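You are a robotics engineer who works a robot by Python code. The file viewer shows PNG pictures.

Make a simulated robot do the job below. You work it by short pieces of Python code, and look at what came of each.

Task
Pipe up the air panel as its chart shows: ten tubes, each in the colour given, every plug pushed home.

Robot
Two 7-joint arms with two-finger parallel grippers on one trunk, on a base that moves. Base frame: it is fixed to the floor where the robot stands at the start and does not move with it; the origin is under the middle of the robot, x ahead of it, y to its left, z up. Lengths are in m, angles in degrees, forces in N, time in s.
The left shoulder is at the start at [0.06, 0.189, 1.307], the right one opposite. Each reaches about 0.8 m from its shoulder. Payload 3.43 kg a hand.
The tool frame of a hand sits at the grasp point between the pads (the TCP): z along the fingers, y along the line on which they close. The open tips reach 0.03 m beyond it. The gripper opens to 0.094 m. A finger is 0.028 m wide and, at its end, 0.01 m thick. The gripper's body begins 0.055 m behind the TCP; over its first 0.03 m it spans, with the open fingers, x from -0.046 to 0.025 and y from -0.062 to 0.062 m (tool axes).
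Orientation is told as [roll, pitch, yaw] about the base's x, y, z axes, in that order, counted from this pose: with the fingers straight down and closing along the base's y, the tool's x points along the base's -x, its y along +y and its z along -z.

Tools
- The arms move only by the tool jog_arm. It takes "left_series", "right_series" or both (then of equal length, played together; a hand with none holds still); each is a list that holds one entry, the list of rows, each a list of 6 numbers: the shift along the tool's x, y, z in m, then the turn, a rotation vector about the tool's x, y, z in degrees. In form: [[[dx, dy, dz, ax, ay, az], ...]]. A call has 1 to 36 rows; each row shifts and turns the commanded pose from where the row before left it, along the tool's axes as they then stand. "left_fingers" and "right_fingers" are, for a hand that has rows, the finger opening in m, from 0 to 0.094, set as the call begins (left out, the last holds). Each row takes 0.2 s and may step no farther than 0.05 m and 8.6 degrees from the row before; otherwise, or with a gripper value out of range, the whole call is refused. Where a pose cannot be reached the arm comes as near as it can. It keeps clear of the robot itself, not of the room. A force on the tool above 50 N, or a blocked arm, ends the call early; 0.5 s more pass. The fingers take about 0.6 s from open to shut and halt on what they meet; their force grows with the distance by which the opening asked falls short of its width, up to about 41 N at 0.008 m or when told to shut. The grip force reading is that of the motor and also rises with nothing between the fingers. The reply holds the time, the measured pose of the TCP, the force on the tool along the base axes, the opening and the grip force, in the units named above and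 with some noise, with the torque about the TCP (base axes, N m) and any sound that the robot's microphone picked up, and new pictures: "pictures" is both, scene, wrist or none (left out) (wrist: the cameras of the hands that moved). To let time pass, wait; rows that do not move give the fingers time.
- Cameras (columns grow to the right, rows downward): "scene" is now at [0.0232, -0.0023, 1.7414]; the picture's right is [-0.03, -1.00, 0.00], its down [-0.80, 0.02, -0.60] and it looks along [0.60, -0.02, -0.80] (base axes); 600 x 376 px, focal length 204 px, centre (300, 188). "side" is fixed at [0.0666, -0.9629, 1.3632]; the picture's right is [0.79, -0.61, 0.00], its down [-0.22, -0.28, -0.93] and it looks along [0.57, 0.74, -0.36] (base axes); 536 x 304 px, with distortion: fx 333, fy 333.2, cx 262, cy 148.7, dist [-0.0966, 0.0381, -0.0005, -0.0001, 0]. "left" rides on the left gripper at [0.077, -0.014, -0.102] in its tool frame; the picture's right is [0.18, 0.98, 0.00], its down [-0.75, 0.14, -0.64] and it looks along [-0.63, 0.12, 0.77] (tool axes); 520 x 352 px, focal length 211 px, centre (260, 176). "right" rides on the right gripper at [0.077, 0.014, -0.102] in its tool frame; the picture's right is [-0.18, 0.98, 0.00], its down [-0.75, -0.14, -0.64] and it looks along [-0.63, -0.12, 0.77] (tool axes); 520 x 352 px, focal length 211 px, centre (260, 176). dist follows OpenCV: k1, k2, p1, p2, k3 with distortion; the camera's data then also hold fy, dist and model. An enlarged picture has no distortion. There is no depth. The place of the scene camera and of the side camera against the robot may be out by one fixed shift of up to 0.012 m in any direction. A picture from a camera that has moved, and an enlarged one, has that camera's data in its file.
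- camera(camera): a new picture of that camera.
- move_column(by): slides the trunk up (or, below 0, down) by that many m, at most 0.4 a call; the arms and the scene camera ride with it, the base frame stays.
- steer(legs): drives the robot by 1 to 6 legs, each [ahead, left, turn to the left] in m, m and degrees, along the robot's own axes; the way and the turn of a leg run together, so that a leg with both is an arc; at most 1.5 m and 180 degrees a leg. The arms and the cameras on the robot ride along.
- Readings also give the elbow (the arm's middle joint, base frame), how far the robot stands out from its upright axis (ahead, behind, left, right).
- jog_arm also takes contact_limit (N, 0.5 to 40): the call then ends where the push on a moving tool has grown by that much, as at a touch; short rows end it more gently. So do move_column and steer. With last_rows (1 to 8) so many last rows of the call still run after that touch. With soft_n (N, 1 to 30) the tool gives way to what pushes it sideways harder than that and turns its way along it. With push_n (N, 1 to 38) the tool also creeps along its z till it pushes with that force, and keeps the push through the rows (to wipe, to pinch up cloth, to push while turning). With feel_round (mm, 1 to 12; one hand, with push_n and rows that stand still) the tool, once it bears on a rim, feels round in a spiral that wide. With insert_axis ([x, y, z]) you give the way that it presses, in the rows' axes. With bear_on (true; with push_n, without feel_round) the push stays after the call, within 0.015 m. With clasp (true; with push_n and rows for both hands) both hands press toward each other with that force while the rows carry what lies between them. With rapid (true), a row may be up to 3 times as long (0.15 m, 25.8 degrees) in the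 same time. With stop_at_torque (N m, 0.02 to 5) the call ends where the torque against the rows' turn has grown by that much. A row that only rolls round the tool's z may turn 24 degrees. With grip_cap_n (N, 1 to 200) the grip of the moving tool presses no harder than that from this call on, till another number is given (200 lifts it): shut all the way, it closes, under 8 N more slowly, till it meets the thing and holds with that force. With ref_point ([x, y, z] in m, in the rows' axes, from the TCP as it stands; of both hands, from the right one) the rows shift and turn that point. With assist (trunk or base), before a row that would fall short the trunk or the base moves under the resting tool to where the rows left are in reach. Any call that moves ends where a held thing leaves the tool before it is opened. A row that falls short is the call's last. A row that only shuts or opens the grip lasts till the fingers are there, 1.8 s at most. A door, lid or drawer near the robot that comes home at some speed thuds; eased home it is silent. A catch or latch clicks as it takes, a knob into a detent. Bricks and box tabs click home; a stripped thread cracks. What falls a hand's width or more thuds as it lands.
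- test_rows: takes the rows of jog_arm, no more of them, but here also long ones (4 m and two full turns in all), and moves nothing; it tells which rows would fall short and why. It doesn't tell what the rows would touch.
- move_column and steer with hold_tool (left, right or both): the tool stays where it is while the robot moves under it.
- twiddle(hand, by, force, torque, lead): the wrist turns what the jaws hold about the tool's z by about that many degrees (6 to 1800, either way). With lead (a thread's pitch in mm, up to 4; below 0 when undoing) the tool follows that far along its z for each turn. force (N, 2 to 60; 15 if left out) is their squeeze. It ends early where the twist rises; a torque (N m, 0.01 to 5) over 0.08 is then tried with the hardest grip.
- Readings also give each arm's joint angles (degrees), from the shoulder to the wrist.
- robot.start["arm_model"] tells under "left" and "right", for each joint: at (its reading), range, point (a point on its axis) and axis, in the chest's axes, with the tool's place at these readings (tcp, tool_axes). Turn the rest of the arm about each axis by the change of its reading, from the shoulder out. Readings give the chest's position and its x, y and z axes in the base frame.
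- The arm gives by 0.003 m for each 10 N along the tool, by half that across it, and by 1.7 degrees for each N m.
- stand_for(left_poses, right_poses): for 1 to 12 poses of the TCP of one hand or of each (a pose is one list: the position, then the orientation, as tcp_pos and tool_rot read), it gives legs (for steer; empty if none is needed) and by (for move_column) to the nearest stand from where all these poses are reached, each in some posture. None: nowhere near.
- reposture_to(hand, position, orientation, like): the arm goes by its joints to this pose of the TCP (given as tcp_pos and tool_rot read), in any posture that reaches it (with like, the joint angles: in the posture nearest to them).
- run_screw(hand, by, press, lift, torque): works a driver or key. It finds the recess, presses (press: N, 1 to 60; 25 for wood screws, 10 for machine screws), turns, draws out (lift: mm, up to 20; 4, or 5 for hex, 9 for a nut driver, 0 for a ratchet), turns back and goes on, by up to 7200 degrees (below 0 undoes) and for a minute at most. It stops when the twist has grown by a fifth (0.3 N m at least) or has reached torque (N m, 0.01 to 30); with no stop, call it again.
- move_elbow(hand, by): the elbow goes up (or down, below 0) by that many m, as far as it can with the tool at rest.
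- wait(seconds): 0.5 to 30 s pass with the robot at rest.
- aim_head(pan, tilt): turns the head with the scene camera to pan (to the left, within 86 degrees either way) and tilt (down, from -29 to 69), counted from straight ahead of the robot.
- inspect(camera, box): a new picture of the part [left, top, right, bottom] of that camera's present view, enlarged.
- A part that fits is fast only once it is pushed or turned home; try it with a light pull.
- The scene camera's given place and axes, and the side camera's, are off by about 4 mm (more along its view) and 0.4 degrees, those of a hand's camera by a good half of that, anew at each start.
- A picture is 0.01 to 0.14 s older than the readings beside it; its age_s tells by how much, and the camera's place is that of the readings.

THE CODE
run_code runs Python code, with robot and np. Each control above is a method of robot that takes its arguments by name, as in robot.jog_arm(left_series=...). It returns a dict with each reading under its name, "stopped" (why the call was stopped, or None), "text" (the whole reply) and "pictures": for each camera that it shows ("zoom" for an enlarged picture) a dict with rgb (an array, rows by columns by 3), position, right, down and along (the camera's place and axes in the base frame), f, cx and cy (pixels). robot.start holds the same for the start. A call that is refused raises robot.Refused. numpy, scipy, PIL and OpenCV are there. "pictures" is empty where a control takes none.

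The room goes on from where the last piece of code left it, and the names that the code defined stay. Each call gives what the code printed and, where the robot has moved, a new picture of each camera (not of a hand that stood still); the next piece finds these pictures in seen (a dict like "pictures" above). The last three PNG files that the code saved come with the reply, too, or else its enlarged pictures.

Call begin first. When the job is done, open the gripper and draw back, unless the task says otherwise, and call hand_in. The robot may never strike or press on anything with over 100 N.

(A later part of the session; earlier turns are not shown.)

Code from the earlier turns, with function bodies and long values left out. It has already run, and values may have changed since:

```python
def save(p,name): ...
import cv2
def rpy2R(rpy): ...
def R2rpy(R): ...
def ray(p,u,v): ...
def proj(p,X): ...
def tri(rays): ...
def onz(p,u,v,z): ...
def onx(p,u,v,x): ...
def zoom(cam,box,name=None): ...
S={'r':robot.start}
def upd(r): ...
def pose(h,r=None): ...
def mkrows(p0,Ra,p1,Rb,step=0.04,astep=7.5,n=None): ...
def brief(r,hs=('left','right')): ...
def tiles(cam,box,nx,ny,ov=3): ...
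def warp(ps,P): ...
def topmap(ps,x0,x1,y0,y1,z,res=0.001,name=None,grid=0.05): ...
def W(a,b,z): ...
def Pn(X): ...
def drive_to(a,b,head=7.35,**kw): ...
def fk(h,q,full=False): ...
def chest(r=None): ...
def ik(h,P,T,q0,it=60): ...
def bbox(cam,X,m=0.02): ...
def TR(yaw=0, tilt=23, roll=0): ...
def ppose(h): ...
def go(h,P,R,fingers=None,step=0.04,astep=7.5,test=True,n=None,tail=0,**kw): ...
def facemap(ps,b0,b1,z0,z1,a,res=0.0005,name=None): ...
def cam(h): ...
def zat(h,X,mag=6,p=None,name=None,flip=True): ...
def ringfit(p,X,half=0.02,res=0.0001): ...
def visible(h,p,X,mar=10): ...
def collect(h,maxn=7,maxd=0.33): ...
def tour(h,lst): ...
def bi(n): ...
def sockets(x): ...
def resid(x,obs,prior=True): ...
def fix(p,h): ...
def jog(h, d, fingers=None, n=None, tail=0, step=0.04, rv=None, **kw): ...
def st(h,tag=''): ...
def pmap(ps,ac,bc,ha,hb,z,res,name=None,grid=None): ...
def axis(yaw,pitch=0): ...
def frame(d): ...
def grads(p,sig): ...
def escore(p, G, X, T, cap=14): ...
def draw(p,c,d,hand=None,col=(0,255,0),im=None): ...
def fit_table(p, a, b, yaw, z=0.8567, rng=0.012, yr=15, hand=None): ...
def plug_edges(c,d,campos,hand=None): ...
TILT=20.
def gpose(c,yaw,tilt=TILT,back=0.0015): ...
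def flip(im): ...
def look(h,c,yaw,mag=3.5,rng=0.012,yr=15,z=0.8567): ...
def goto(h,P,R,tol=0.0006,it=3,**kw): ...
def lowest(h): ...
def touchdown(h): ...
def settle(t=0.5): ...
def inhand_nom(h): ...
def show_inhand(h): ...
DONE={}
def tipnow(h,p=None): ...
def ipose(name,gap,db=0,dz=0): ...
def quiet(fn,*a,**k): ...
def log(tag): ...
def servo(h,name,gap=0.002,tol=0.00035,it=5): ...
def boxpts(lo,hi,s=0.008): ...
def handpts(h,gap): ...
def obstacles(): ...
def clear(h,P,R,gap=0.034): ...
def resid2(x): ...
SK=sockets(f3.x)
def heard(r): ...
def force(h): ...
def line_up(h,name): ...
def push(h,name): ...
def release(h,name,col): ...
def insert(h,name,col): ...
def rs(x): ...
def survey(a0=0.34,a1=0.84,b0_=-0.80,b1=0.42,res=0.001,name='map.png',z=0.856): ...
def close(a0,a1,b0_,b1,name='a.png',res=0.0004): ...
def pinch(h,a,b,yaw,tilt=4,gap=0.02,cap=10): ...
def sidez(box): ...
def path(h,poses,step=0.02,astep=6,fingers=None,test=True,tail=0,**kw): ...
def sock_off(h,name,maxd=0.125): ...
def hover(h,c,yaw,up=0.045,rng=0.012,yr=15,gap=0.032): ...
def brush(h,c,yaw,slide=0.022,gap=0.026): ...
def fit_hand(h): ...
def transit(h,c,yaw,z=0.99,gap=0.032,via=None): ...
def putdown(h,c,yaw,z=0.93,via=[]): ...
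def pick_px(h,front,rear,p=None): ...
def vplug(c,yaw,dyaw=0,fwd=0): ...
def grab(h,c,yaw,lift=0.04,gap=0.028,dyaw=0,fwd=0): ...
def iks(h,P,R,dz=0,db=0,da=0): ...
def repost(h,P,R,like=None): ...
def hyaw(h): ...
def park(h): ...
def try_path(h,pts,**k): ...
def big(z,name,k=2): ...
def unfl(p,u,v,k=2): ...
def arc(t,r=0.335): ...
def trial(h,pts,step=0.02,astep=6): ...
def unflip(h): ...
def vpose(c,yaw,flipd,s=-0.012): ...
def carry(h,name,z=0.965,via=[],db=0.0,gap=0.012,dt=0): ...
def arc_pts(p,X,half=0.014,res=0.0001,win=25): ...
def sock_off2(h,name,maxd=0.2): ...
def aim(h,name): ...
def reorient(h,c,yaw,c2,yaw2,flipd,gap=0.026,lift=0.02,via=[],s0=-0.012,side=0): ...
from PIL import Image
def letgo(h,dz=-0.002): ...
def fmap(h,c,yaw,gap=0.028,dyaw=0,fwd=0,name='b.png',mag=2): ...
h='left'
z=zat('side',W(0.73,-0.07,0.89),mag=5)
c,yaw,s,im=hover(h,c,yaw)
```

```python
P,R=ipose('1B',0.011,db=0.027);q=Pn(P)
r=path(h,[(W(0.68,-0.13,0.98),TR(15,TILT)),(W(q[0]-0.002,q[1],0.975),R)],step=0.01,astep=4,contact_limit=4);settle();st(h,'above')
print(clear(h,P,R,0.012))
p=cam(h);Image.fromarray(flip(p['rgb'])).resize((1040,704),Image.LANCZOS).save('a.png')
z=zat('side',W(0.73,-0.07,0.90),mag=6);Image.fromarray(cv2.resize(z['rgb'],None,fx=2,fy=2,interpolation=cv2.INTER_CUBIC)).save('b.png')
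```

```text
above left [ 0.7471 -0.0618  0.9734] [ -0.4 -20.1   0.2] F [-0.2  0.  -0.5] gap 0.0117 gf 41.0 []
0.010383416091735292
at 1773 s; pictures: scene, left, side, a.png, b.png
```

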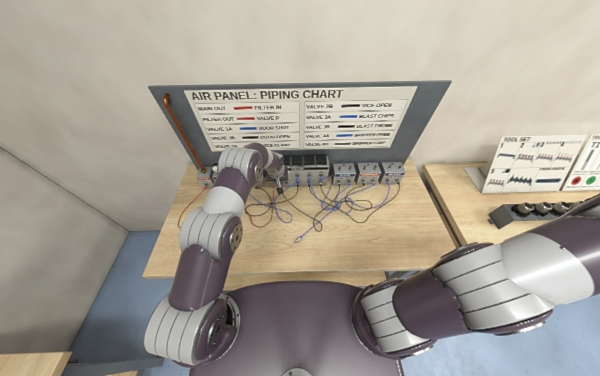

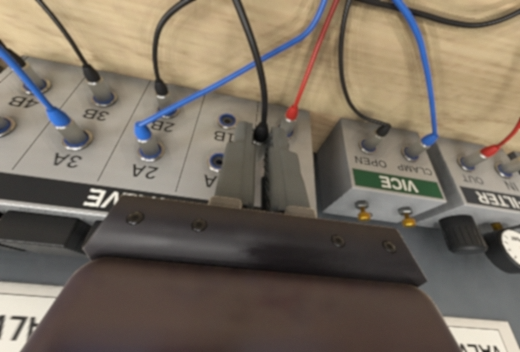

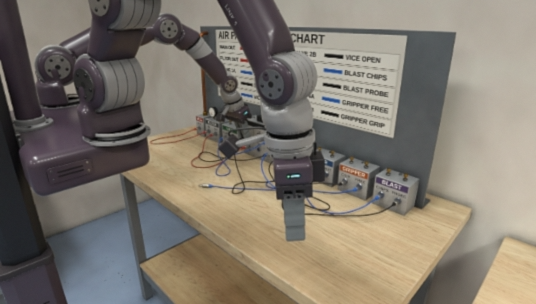

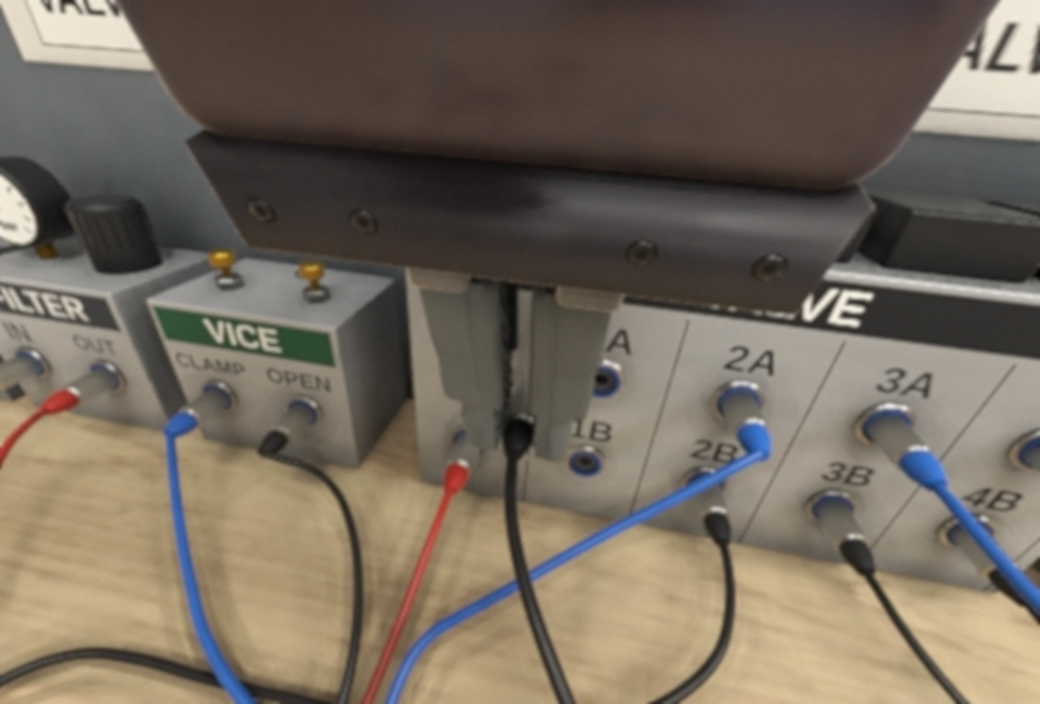

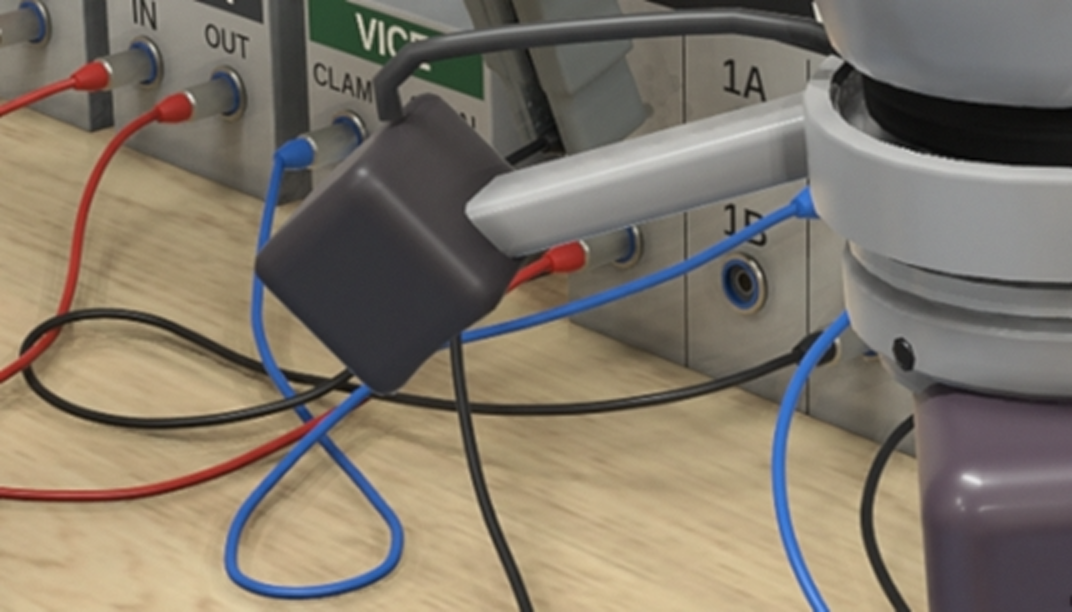

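```python
r=go(h,P,R,step=0.01,contact_limit=3);settle();st(h,'low')
p=cam(h);a1=flip(p['rgb'])
P,R=ipose('1B',0.011)
r=go(h,P,R,step=0.005,contact_limit=3);settle();st(h,'before')
im=fit_hand(h);e,n=aim(h,'1B');Image.fromarray(im).save('b.png')
p=cam(h);Image.fromarray(np.hstack([a1,flip(p['rgb'])])).save('a.png')
z=zat('side',W(0.75,-0.09,0.90),mag=6);Image.fromarray(cv2.resize(z['rgb'],None,fx=2,fy=2,interpolation=cv2.INTER_CUBIC)).save('c.png')
```

```text
low left [ 0.7497 -0.0651  0.9169] [  0.3 -19.9  -0. ] F [ 1.6  0.1 -0.6] gap 0.0117 gf 41.1 []
before left [ 0.7508 -0.0888  0.9176] [ -0.1 -19.9  -0.3] F [-0.7  0.3 -0.1] gap 0.0117 gf 41.0 []
inhand ax,lat,up(mm) [ 0.2 -0.8 -0.6] pitch,yaw [0.3 0.3] score 0.67 tip off [ 0.2 -0.7 -0.5]
arcs {'VOPEN': (51, 51), 'P': (61, 61), '1B': (22, 22), '2B': (29, 35), '3B': (38, 39), '4B': (31, 44)} off [ 0.57  0.71 -0.73 -0.16]
to go (mm) [10.1 -1.3 -0.7] dir [ 1.    -0.001  0.002]
at 1779 s; pictures: scene, left, side, b.png, a.png, c.png
```

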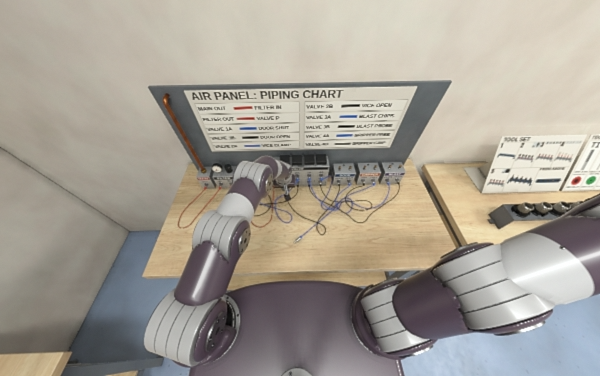

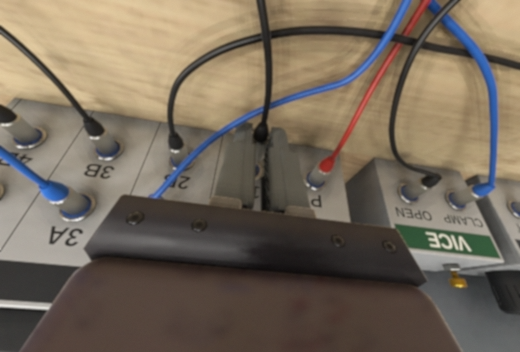

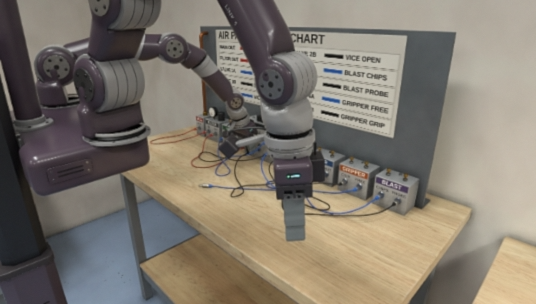

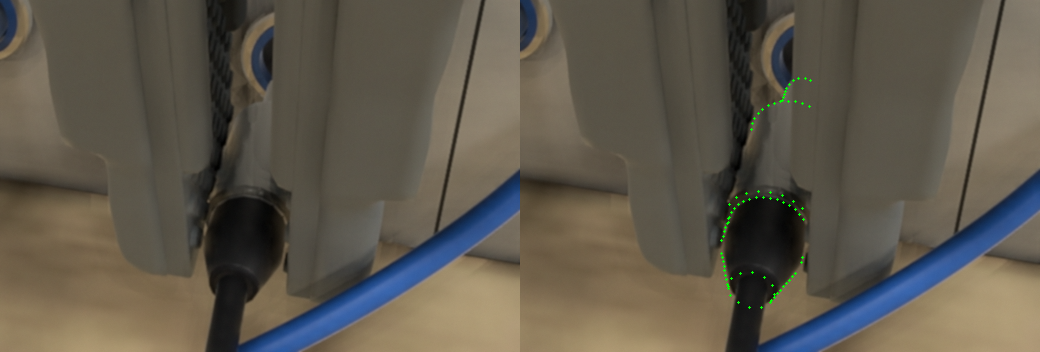

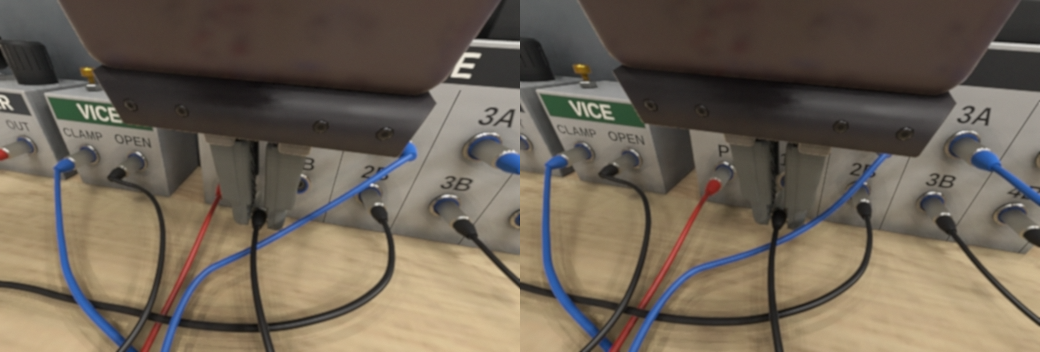

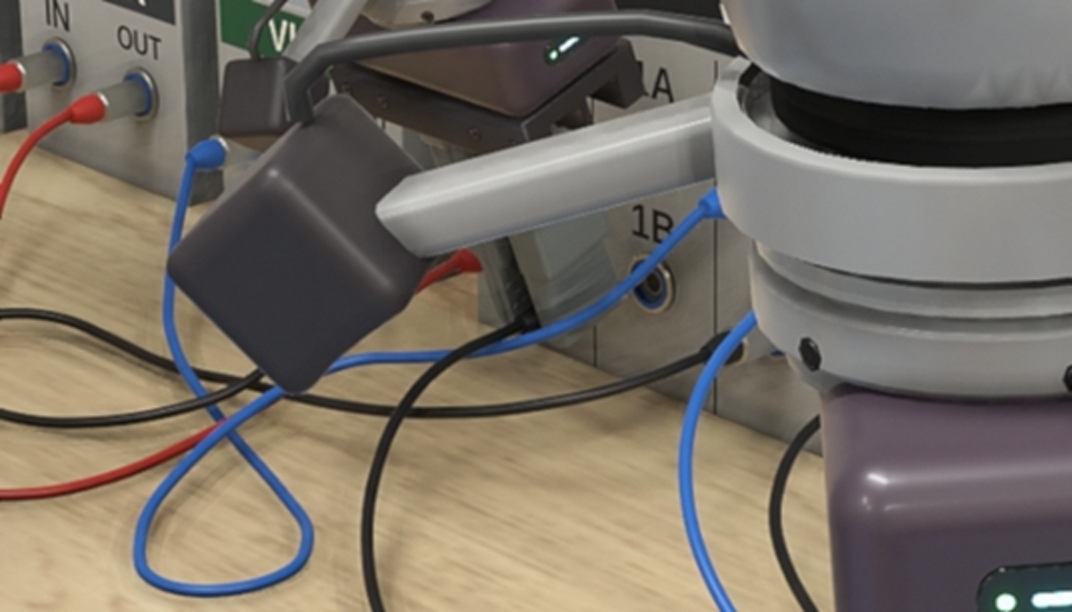

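```python
insert(h,'1B','black')
```

```text
aim [10.1 -1.3 -0.7] 11
aim [ 6.6 -0.1  0.1] 13
aim [ 3.5 -0.4  0.4] 11
aim [1.5 0.6 0.3] 12
1.6:(-0,-0,-0) 4.7:(1,1,-0) 5.5:(-1,1,1) 5.9:(-3,0,1) 7.0:(-5,1,4) 9.6:(-3,1,3) 10.7:(-7,1,3) 12.0:(-9,-0,2) 12.7:(-11,1,2) 13.7:(-13,1,3) 17.2:(-11,0,2)['heard: snap'] 17.3:(-14,1,2) 17.4:(-19,0,4)
snap True depth [-15.   -0.1   0.7] 6
pull -12.2 -8.7 -1.1 -0.7 2.9 depth [-15.   -0.1   0.5] 8
[]
[]
off left [ 0.7579 -0.0891  0.9671] [  0.1 -19.9  -0.3] F [ 0.2 -0.2  0.3] gap 0.0286 gf 0.1 []
at 1799 s; pictures: scene, left, side, c.png
```

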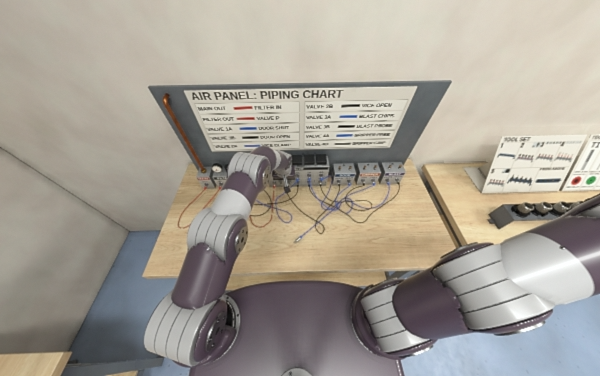

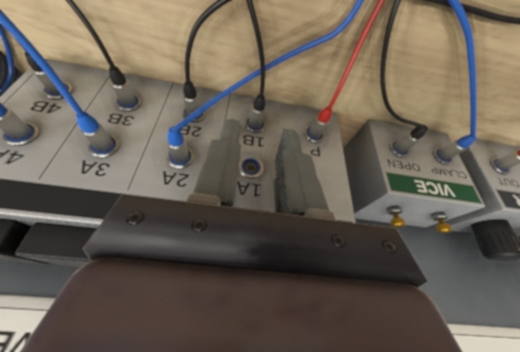

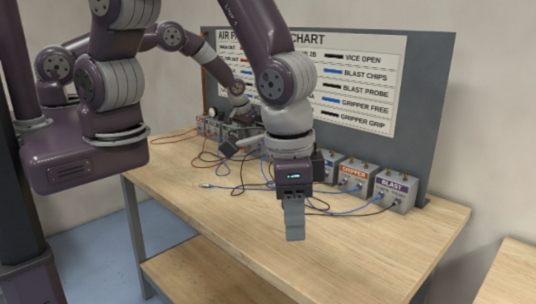

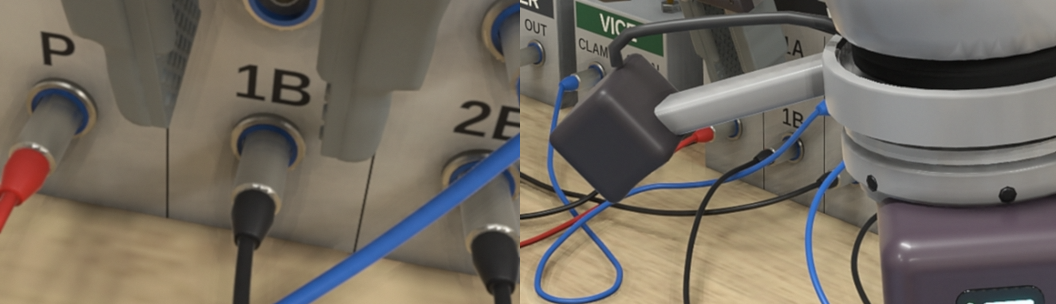

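```python
ps=[fix(zat(h,W(0.78,SK[n][1],0.89),mag=3),h) for n in['P','1B','2B','3B']]
im=pmap(ps,0.78,-0.12,0.03,0.12,0.89,0.0002,None,0.01)
for a in(0.76,0.77,0.78):
    v=int((0.81-a)/0.0002);cv2.line(im,(0,v),(im.shape[1],v),(0,255,0),1)
Image.fromarray(im).save('a.png')
park(h);settle()
im=survey(0.44,0.82,-0.5,0.06,0.00045,'map.png')
for hh in('right','left'):
    print(hh,[(round(m),q.round().astype(int).tolist()) for m,q in iks(hh,*gpose([0.497,-0.135],130))[:2]],[(round(m),q.round().astype(int).tolist()) for m,q in iks(hh,*ipose('1A',-0.015),db=0.05)[:1]])
```

```text
right [(23, [-17, 53, 38, 72, 38, 31, -149]), (13, [-17, 78, -13, 104, -134, -26, 22])] [(18, [-19, 76, 10, 39, -11, 37, 26])]
left [(2, [-35, 62, 35, 52, -7, 50, 170])] [(16, [-20, 78, 8, 37, -11, 39, 28])]
at 1804 s; pictures: scene, left, side, a.png, map.png
```

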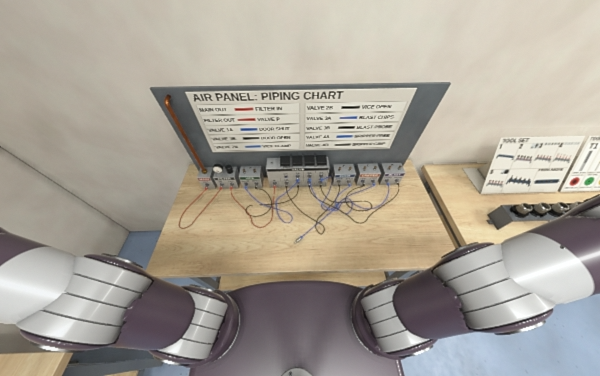

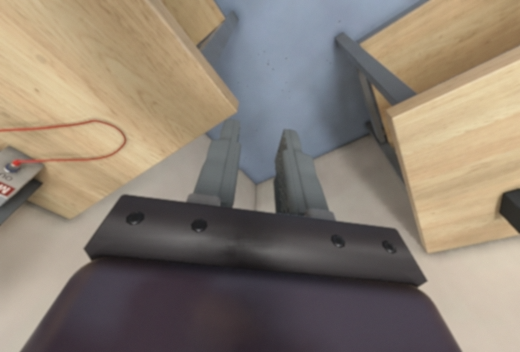

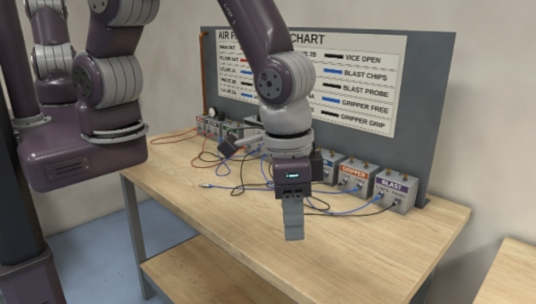

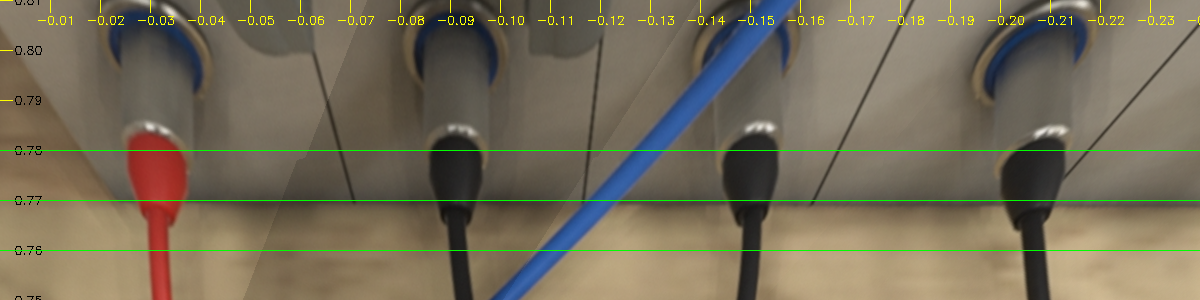

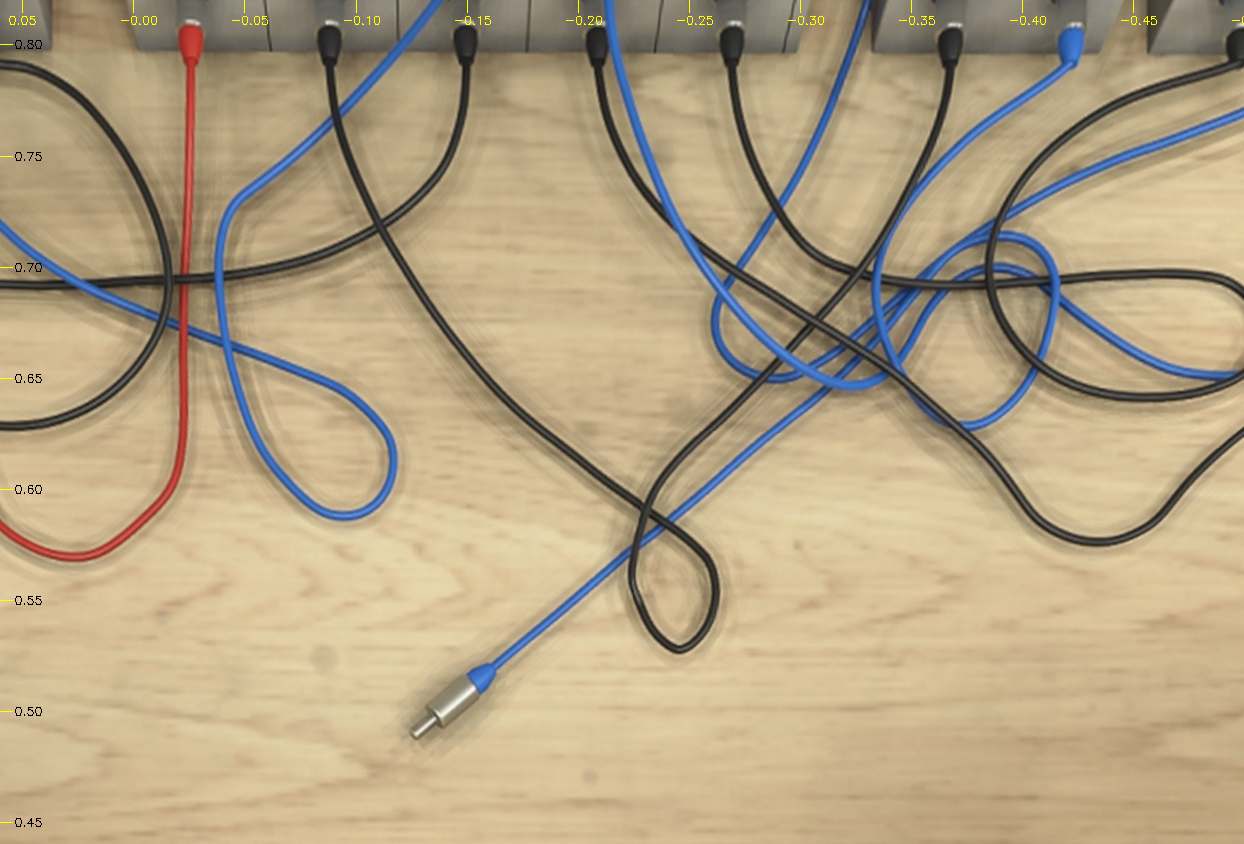

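```python
drive_to(0.122,-0.06);settle()
h='right'
c=[0.497,-0.135];yaw=130
transit(h,c,yaw,via=[(W(0.48,-0.42,1.06),TR(0,0)),(W(0.56,-0.24,1.03),TR(70,3)),(W(0.54,-0.17,1.0),TR(110,14))])
c,yaw,s,im=hover(h,c,yaw)
Image.fromarray(im).save('a.png');brief(S['r'])
fmap(h,c,yaw,0.026)
```

```text
base [ 0.1241 -0.0612  0.    ] 6.9 None [0.247, 0.255, 0.612, 0.608]
clear 0.152
hover right [ 0.5113 -0.1553  0.9296] [  0.3 -20.1 130. ] F [-0.4 -0.2  1.2] gap 0.0324 gf 0.1 []
plug [ 0.4975 -0.137   0.8567] 130.2 score 0.65
left [0.2293 0.5341 1.0903] [-0.3 -4.9 52.4] F [0.6, -0.2, 0.4] gap 0.0286 gf 0.1 q [75.5, 24.6, 18.2, 105.5, 5.9, 27.6, -35.2]
right [ 0.527  -0.0886  0.9296] [  0.3 -20.1 137.4] F [-0.4, -0.3, 1.2] gap 0.0324 gf 0.1 q [-6.5, 46.1, 32.6, 87.5, 34.6, 30.1, -156.4]
at 1814 s; pictures: scene, right, left, side, a.png, b.png
```

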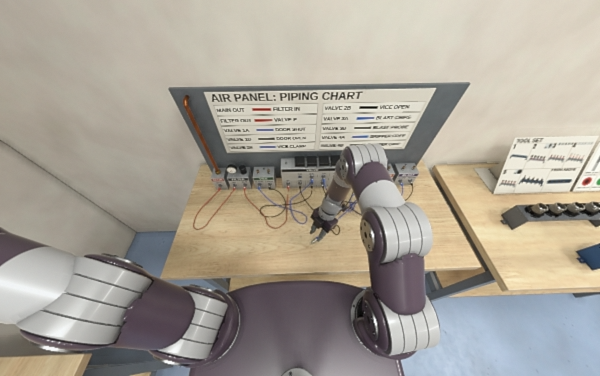

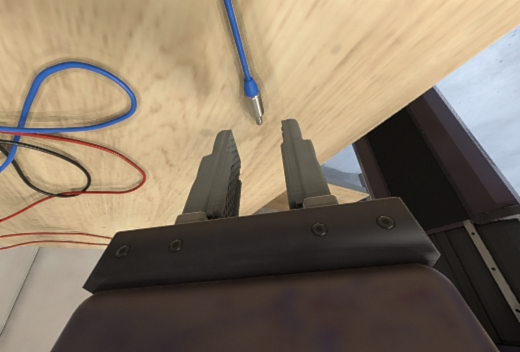

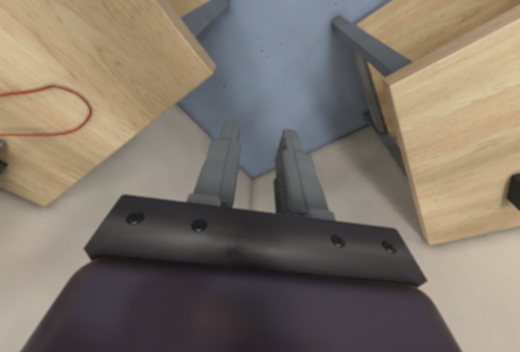

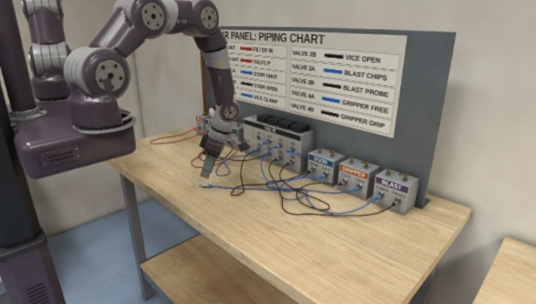

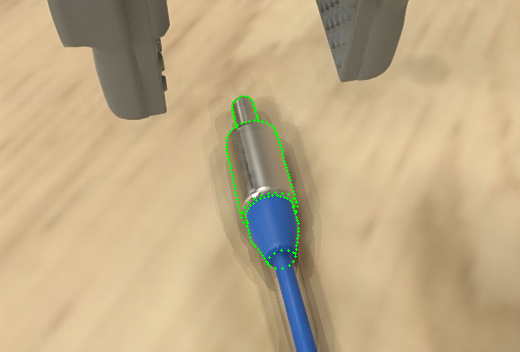

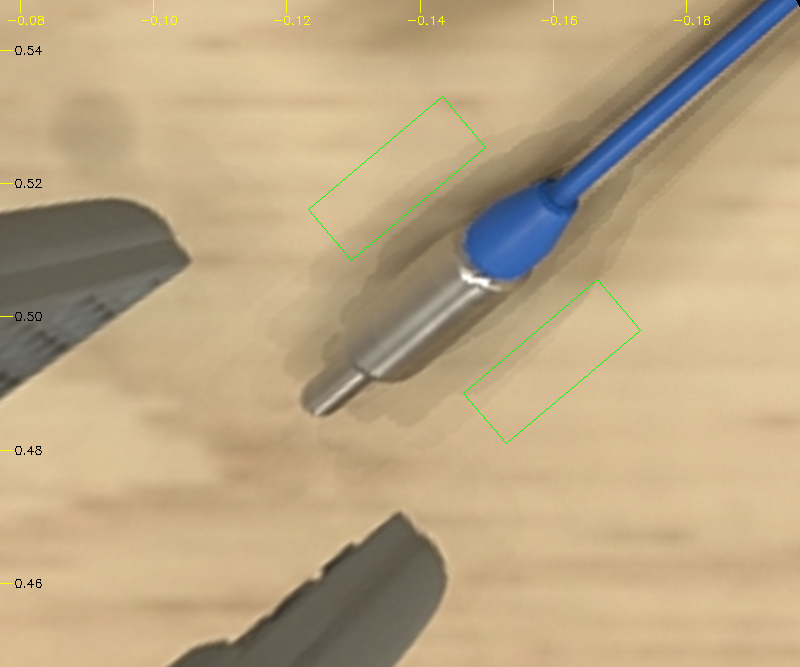

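```python
grab(h,c,yaw,lift=0.04,gap=0.026)
r=path(h,[(W(0.57,-0.125,0.95),TR(100,TILT)),(W(0.64,-0.105,0.975),TR(60,TILT))],step=0.01,astep=4,contact_limit=3);settle();st(h);brief(S['r'])
sidez([200,120,400,230])
```

```text
plug [ 0.4976 -0.1378  0.8567] 130.2 score 0.66
STOPPED: stopped in row 12 (right hand): the force on the tool changed by as much as was asked; the commanded pose now 
touch right [ 0.5145 -0.1558  0.883 ] [ -0.2 -20.2 130. ] F [-1.1  1.6  1.4] gap 0.0263 gf 0.4 []
lowest 0.8494
fine [0.8 1.  0.2] 0.69
shut right [ 0.5139 -0.1554  0.8849] [ -0.1 -20.2 130. ] F [-0.4  0.3  0.1] gap 0.0116 gf 41.6 []
lifted right [ 0.5128 -0.1546  0.9221] [ -0.1 -20.2 130. ] F [-0.9 -0.1 -1.3] gap 0.0116 gf 41.2 []
inhand ax,lat,up(mm) [ 0.6 -0.1  0.1] pitch,yaw [-1.3 -0.1] score 0.82 tip off [ 0.6 -0.1 -0.6]
 right [ 0.6404 -0.1046  0.9744] [ -0.4 -20.   60.1] F [-0.   0.6 -0.5] gap 0.0116 gf 41.1 []
left [0.2301 0.5347 1.0881] [-0.3 -4.9 52.4] F [0.2, -0.7, 0.0] gap 0.0286 gf 0.1 q [75.5, 24.2, 18.2, 105.5, 5.9, 28.0, -35.2]
right [ 0.6485 -0.0218  0.9744] [ -0.4 -20.   67.5] F [-0.1, 0.6, -0.5] gap 0.0116 gf 41.1 q [-11.5, 48.6, 20.4, 85.3, 52.0, 18.9, -97.6]
at 1829 s; pictures: scene, right, side, a.png
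```

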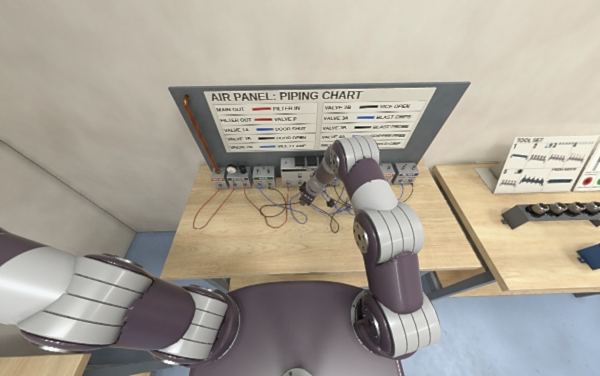

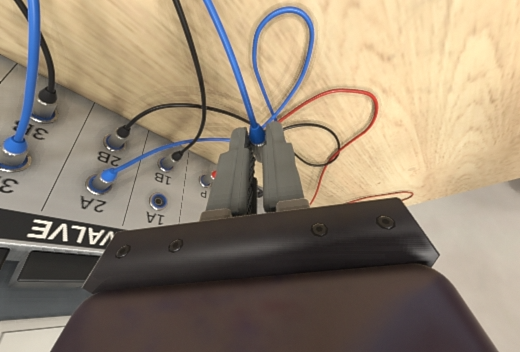

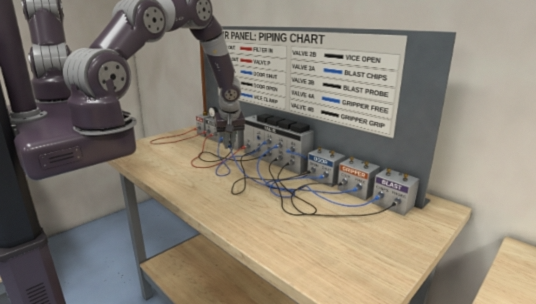

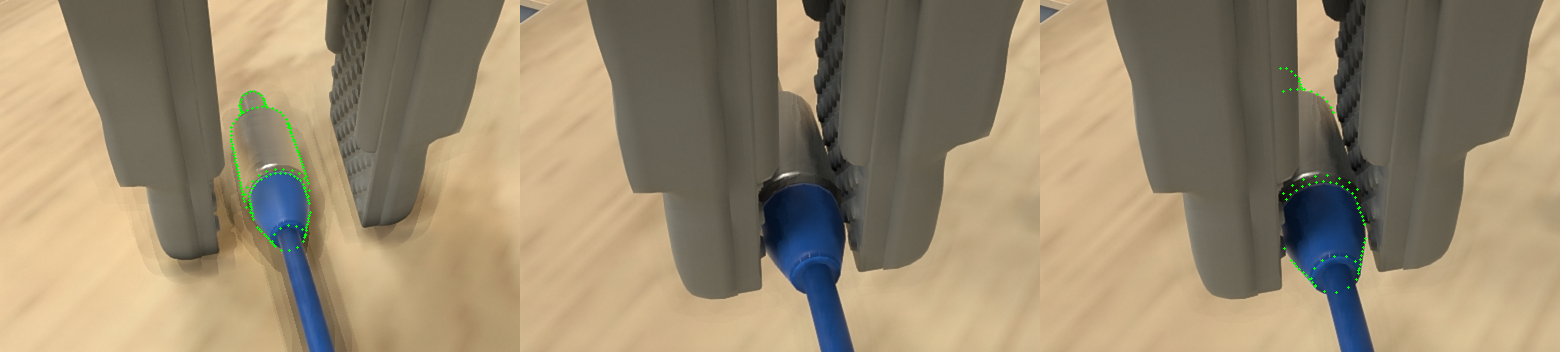

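```python
P,R=ipose('1A',0.012);q=Pn(P)
r=path(h,[(W(0.70,-0.093,0.98),TR(20,TILT)),(W(q[0]-0.004,q[1],0.978),R)],step=0.01,astep=4,contact_limit=3);settle();st(h,'above');im=fit_hand(h)
assert not r['stopped']
go(h,P,R,step=0.01,contact_limit=3);settle();st(h,'before')
im=fit_hand(h);e,n=aim(h,'1A');Image.fromarray(im).save('b.png')
z=zat('side',W(0.70,-0.25,0.88),mag=3.5);Image.fromarray(cv2.resize(z['rgb'],None,fx=2,fy=2,interpolation=cv2.INTER_CUBIC)).save('c.png')
```

```text
above right [ 0.7451 -0.0887  0.9778] [ -0.  -19.8   0.3] F [ 0.4  0.8 -1. ] gap 0.0116 gf 40.3 []
inhand ax,lat,up(mm) [ 0.2 -0.4 -0.3] pitch,yaw [-0.8  0.1] score 0.77 tip off [ 0.2 -0.4 -0.7]
before right [ 0.7478 -0.0929  0.9658] [  0.4 -20.    0.2] F [ 0.6 -0.2 -0.1] gap 0.0116 gf 40.8 []
inhand ax,lat,up(mm) [ 0.1 -0.4 -0.1] pitch,yaw [-0.1  0.3] score 0.72 tip off [ 0.1 -0.2 -0.1]
arcs {'VOPEN': (51, 51), 'P': (63, 63), '1A': (20, 20), '2A': (36, 41), '2B': (26, 28), '3A': (49, 49), '3B': (37, 37), '4A': (40, 41), '4B': (33, 36)} off [-0.34  0.46 -0.18 -0.12]
to go (mm) [12.5  1.5  0.9] dir [1.    0.007 0.   ]
at 1836 s; pictures: scene, right, side, b.png, c.png
```

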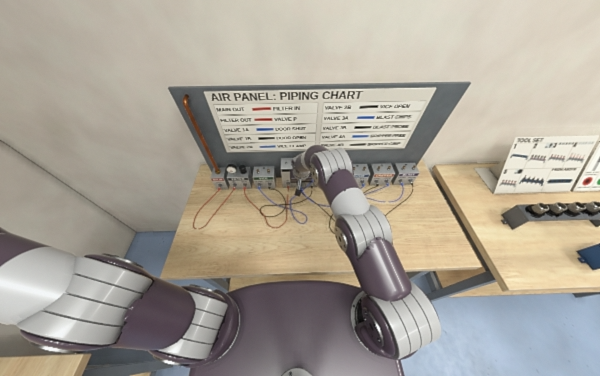

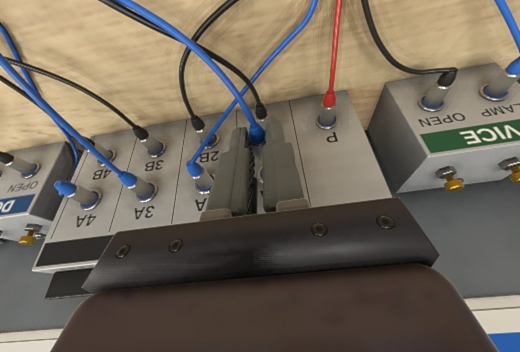

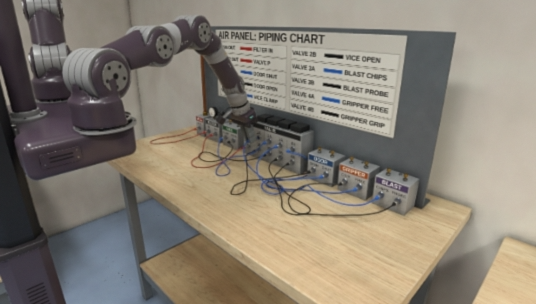

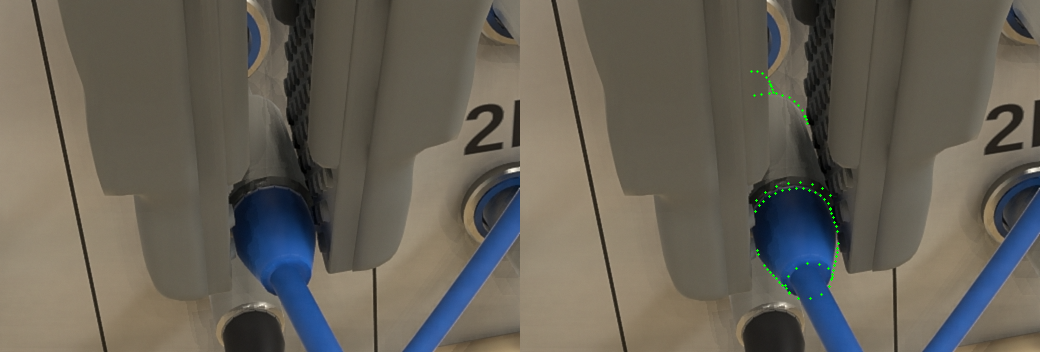

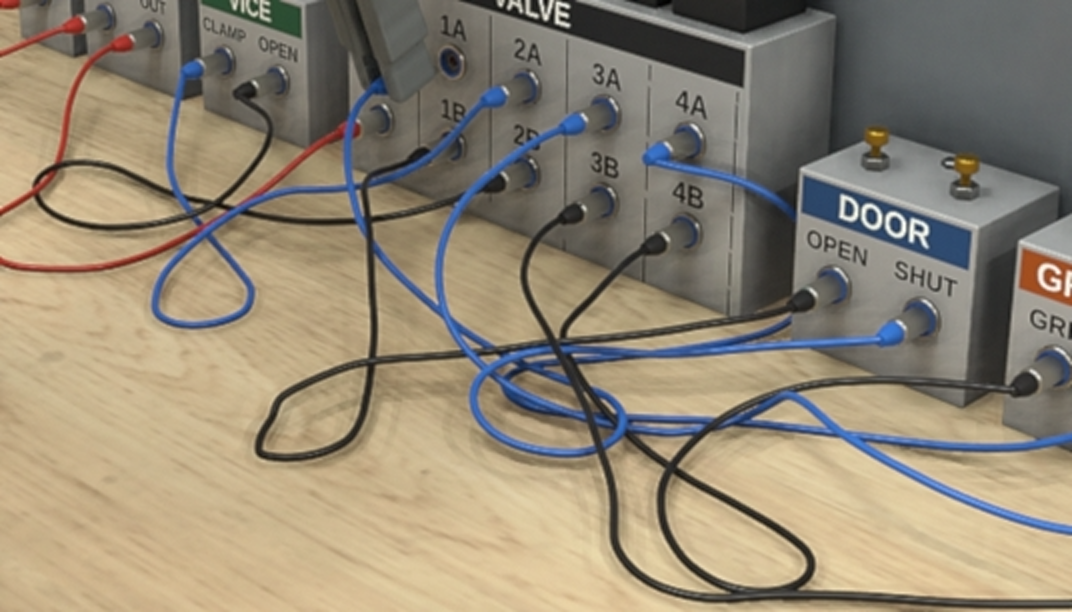

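```python
insert(h,'1A','blue');print(len(DONE),DONE)
```

```text
aim [12.5  1.5  0.9] 18
aim [ 6.6 -0.1 -0.1] 19
aim [2.4 0.8 0.7] 18
aim [ 0.4 -0.1  0.7] 18
2.5:(-1,0,-1) 3.9:(0,-0,-0) 5.1:(-3,0,0) 6.0:(-4,-1,2) 8.8:(-2,-2,1) 10.2:(-4,1,-1) 10.6:(-7,-1,1) 11.5:(-11,0,2) 11.9:(-12,-2,1) 15.4:(-9,-0,2)['heard: snap'] 15.7:(-12,-1,4) 15.9:(-17,1,2) 16.2:(-21,-1,3)
snap True depth [-15.3   0.2   0.9] 17
pull -14.3 -8.7 -3.5 -0.7 0.6 2.9 depth [-15.3   0.2   0.8] 17
[]
[]
off right [ 0.7582 -0.0914  1.0167] [  0.2 -20.   -0.3] F [-0.6  0.8  0.3] gap 0.0283 gf 0.0 []
20 {'FOUT': 'red', 'P': 'red', 'MAIN': 'red', 'FIN': 'red', '4B': 'black', '4A': 'blue', 'GFREE': 'blue', 'DSHUT': 'blue', 'GGRIP': 'black', 'DOPEN': 'black', '2B': 'black', 'VCLAMP': 'blue', 'VOPEN': 'black', '2A': 'blue', 'PROBE': 'black', 'CHIPS': 'blue', '3B': 'black', '3A': 'blue', '1B': 'black', '1A': 'blue'}
at 1857 s; pictures: scene, right, side, c.png
```

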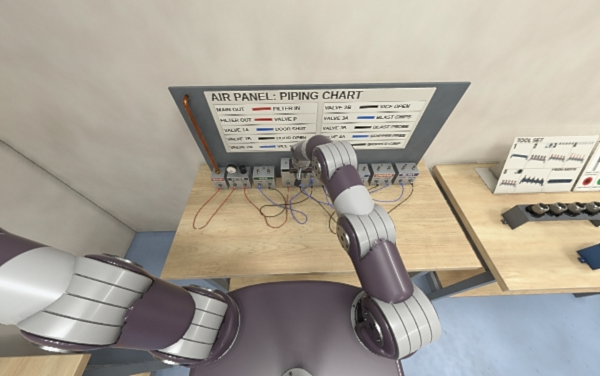

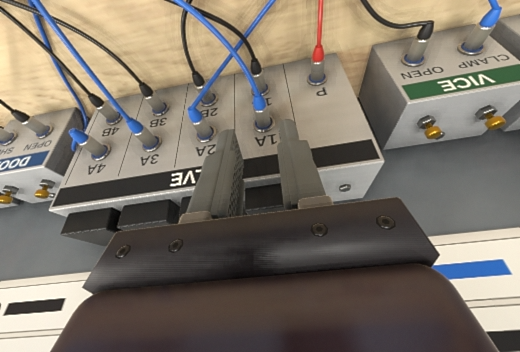

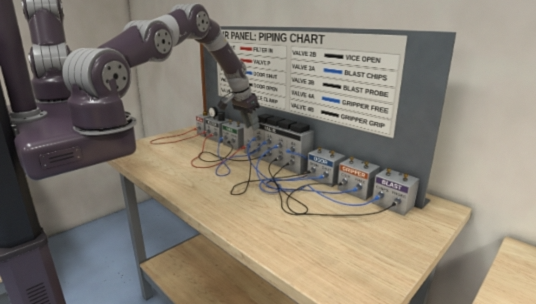

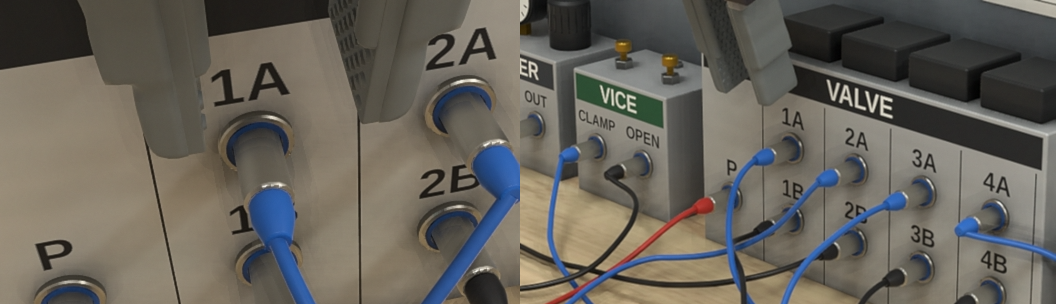

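```python
park(h);settle()
z1=zat('scene',W(0.88,0.02,1.17),mag=3.6);z2=zat('scene',W(0.88,-0.36,1.17),mag=3.6)
Image.fromarray(np.hstack([z1['rgb'],z2['rgb']])).save('a.png')
im=survey(0.48,0.86,-0.72,0.42,0.0007,'map.png')
zs=[zat('scene',W(0.79,b,0.91),mag=6)['rgb'] for b in(0.2,-0.14,-0.42,-0.58)]
Image.fromarray(cv2.resize(np.vstack([np.hstack(zs[:2]),np.hstack(zs[2:])]),None,fx=1.3,fy=1.3,interpolation=cv2.INTER_CUBIC)).save('b.png')
```

```text
at 1862 s; pictures: scene, right, side, a.png, map.png, b.png
```

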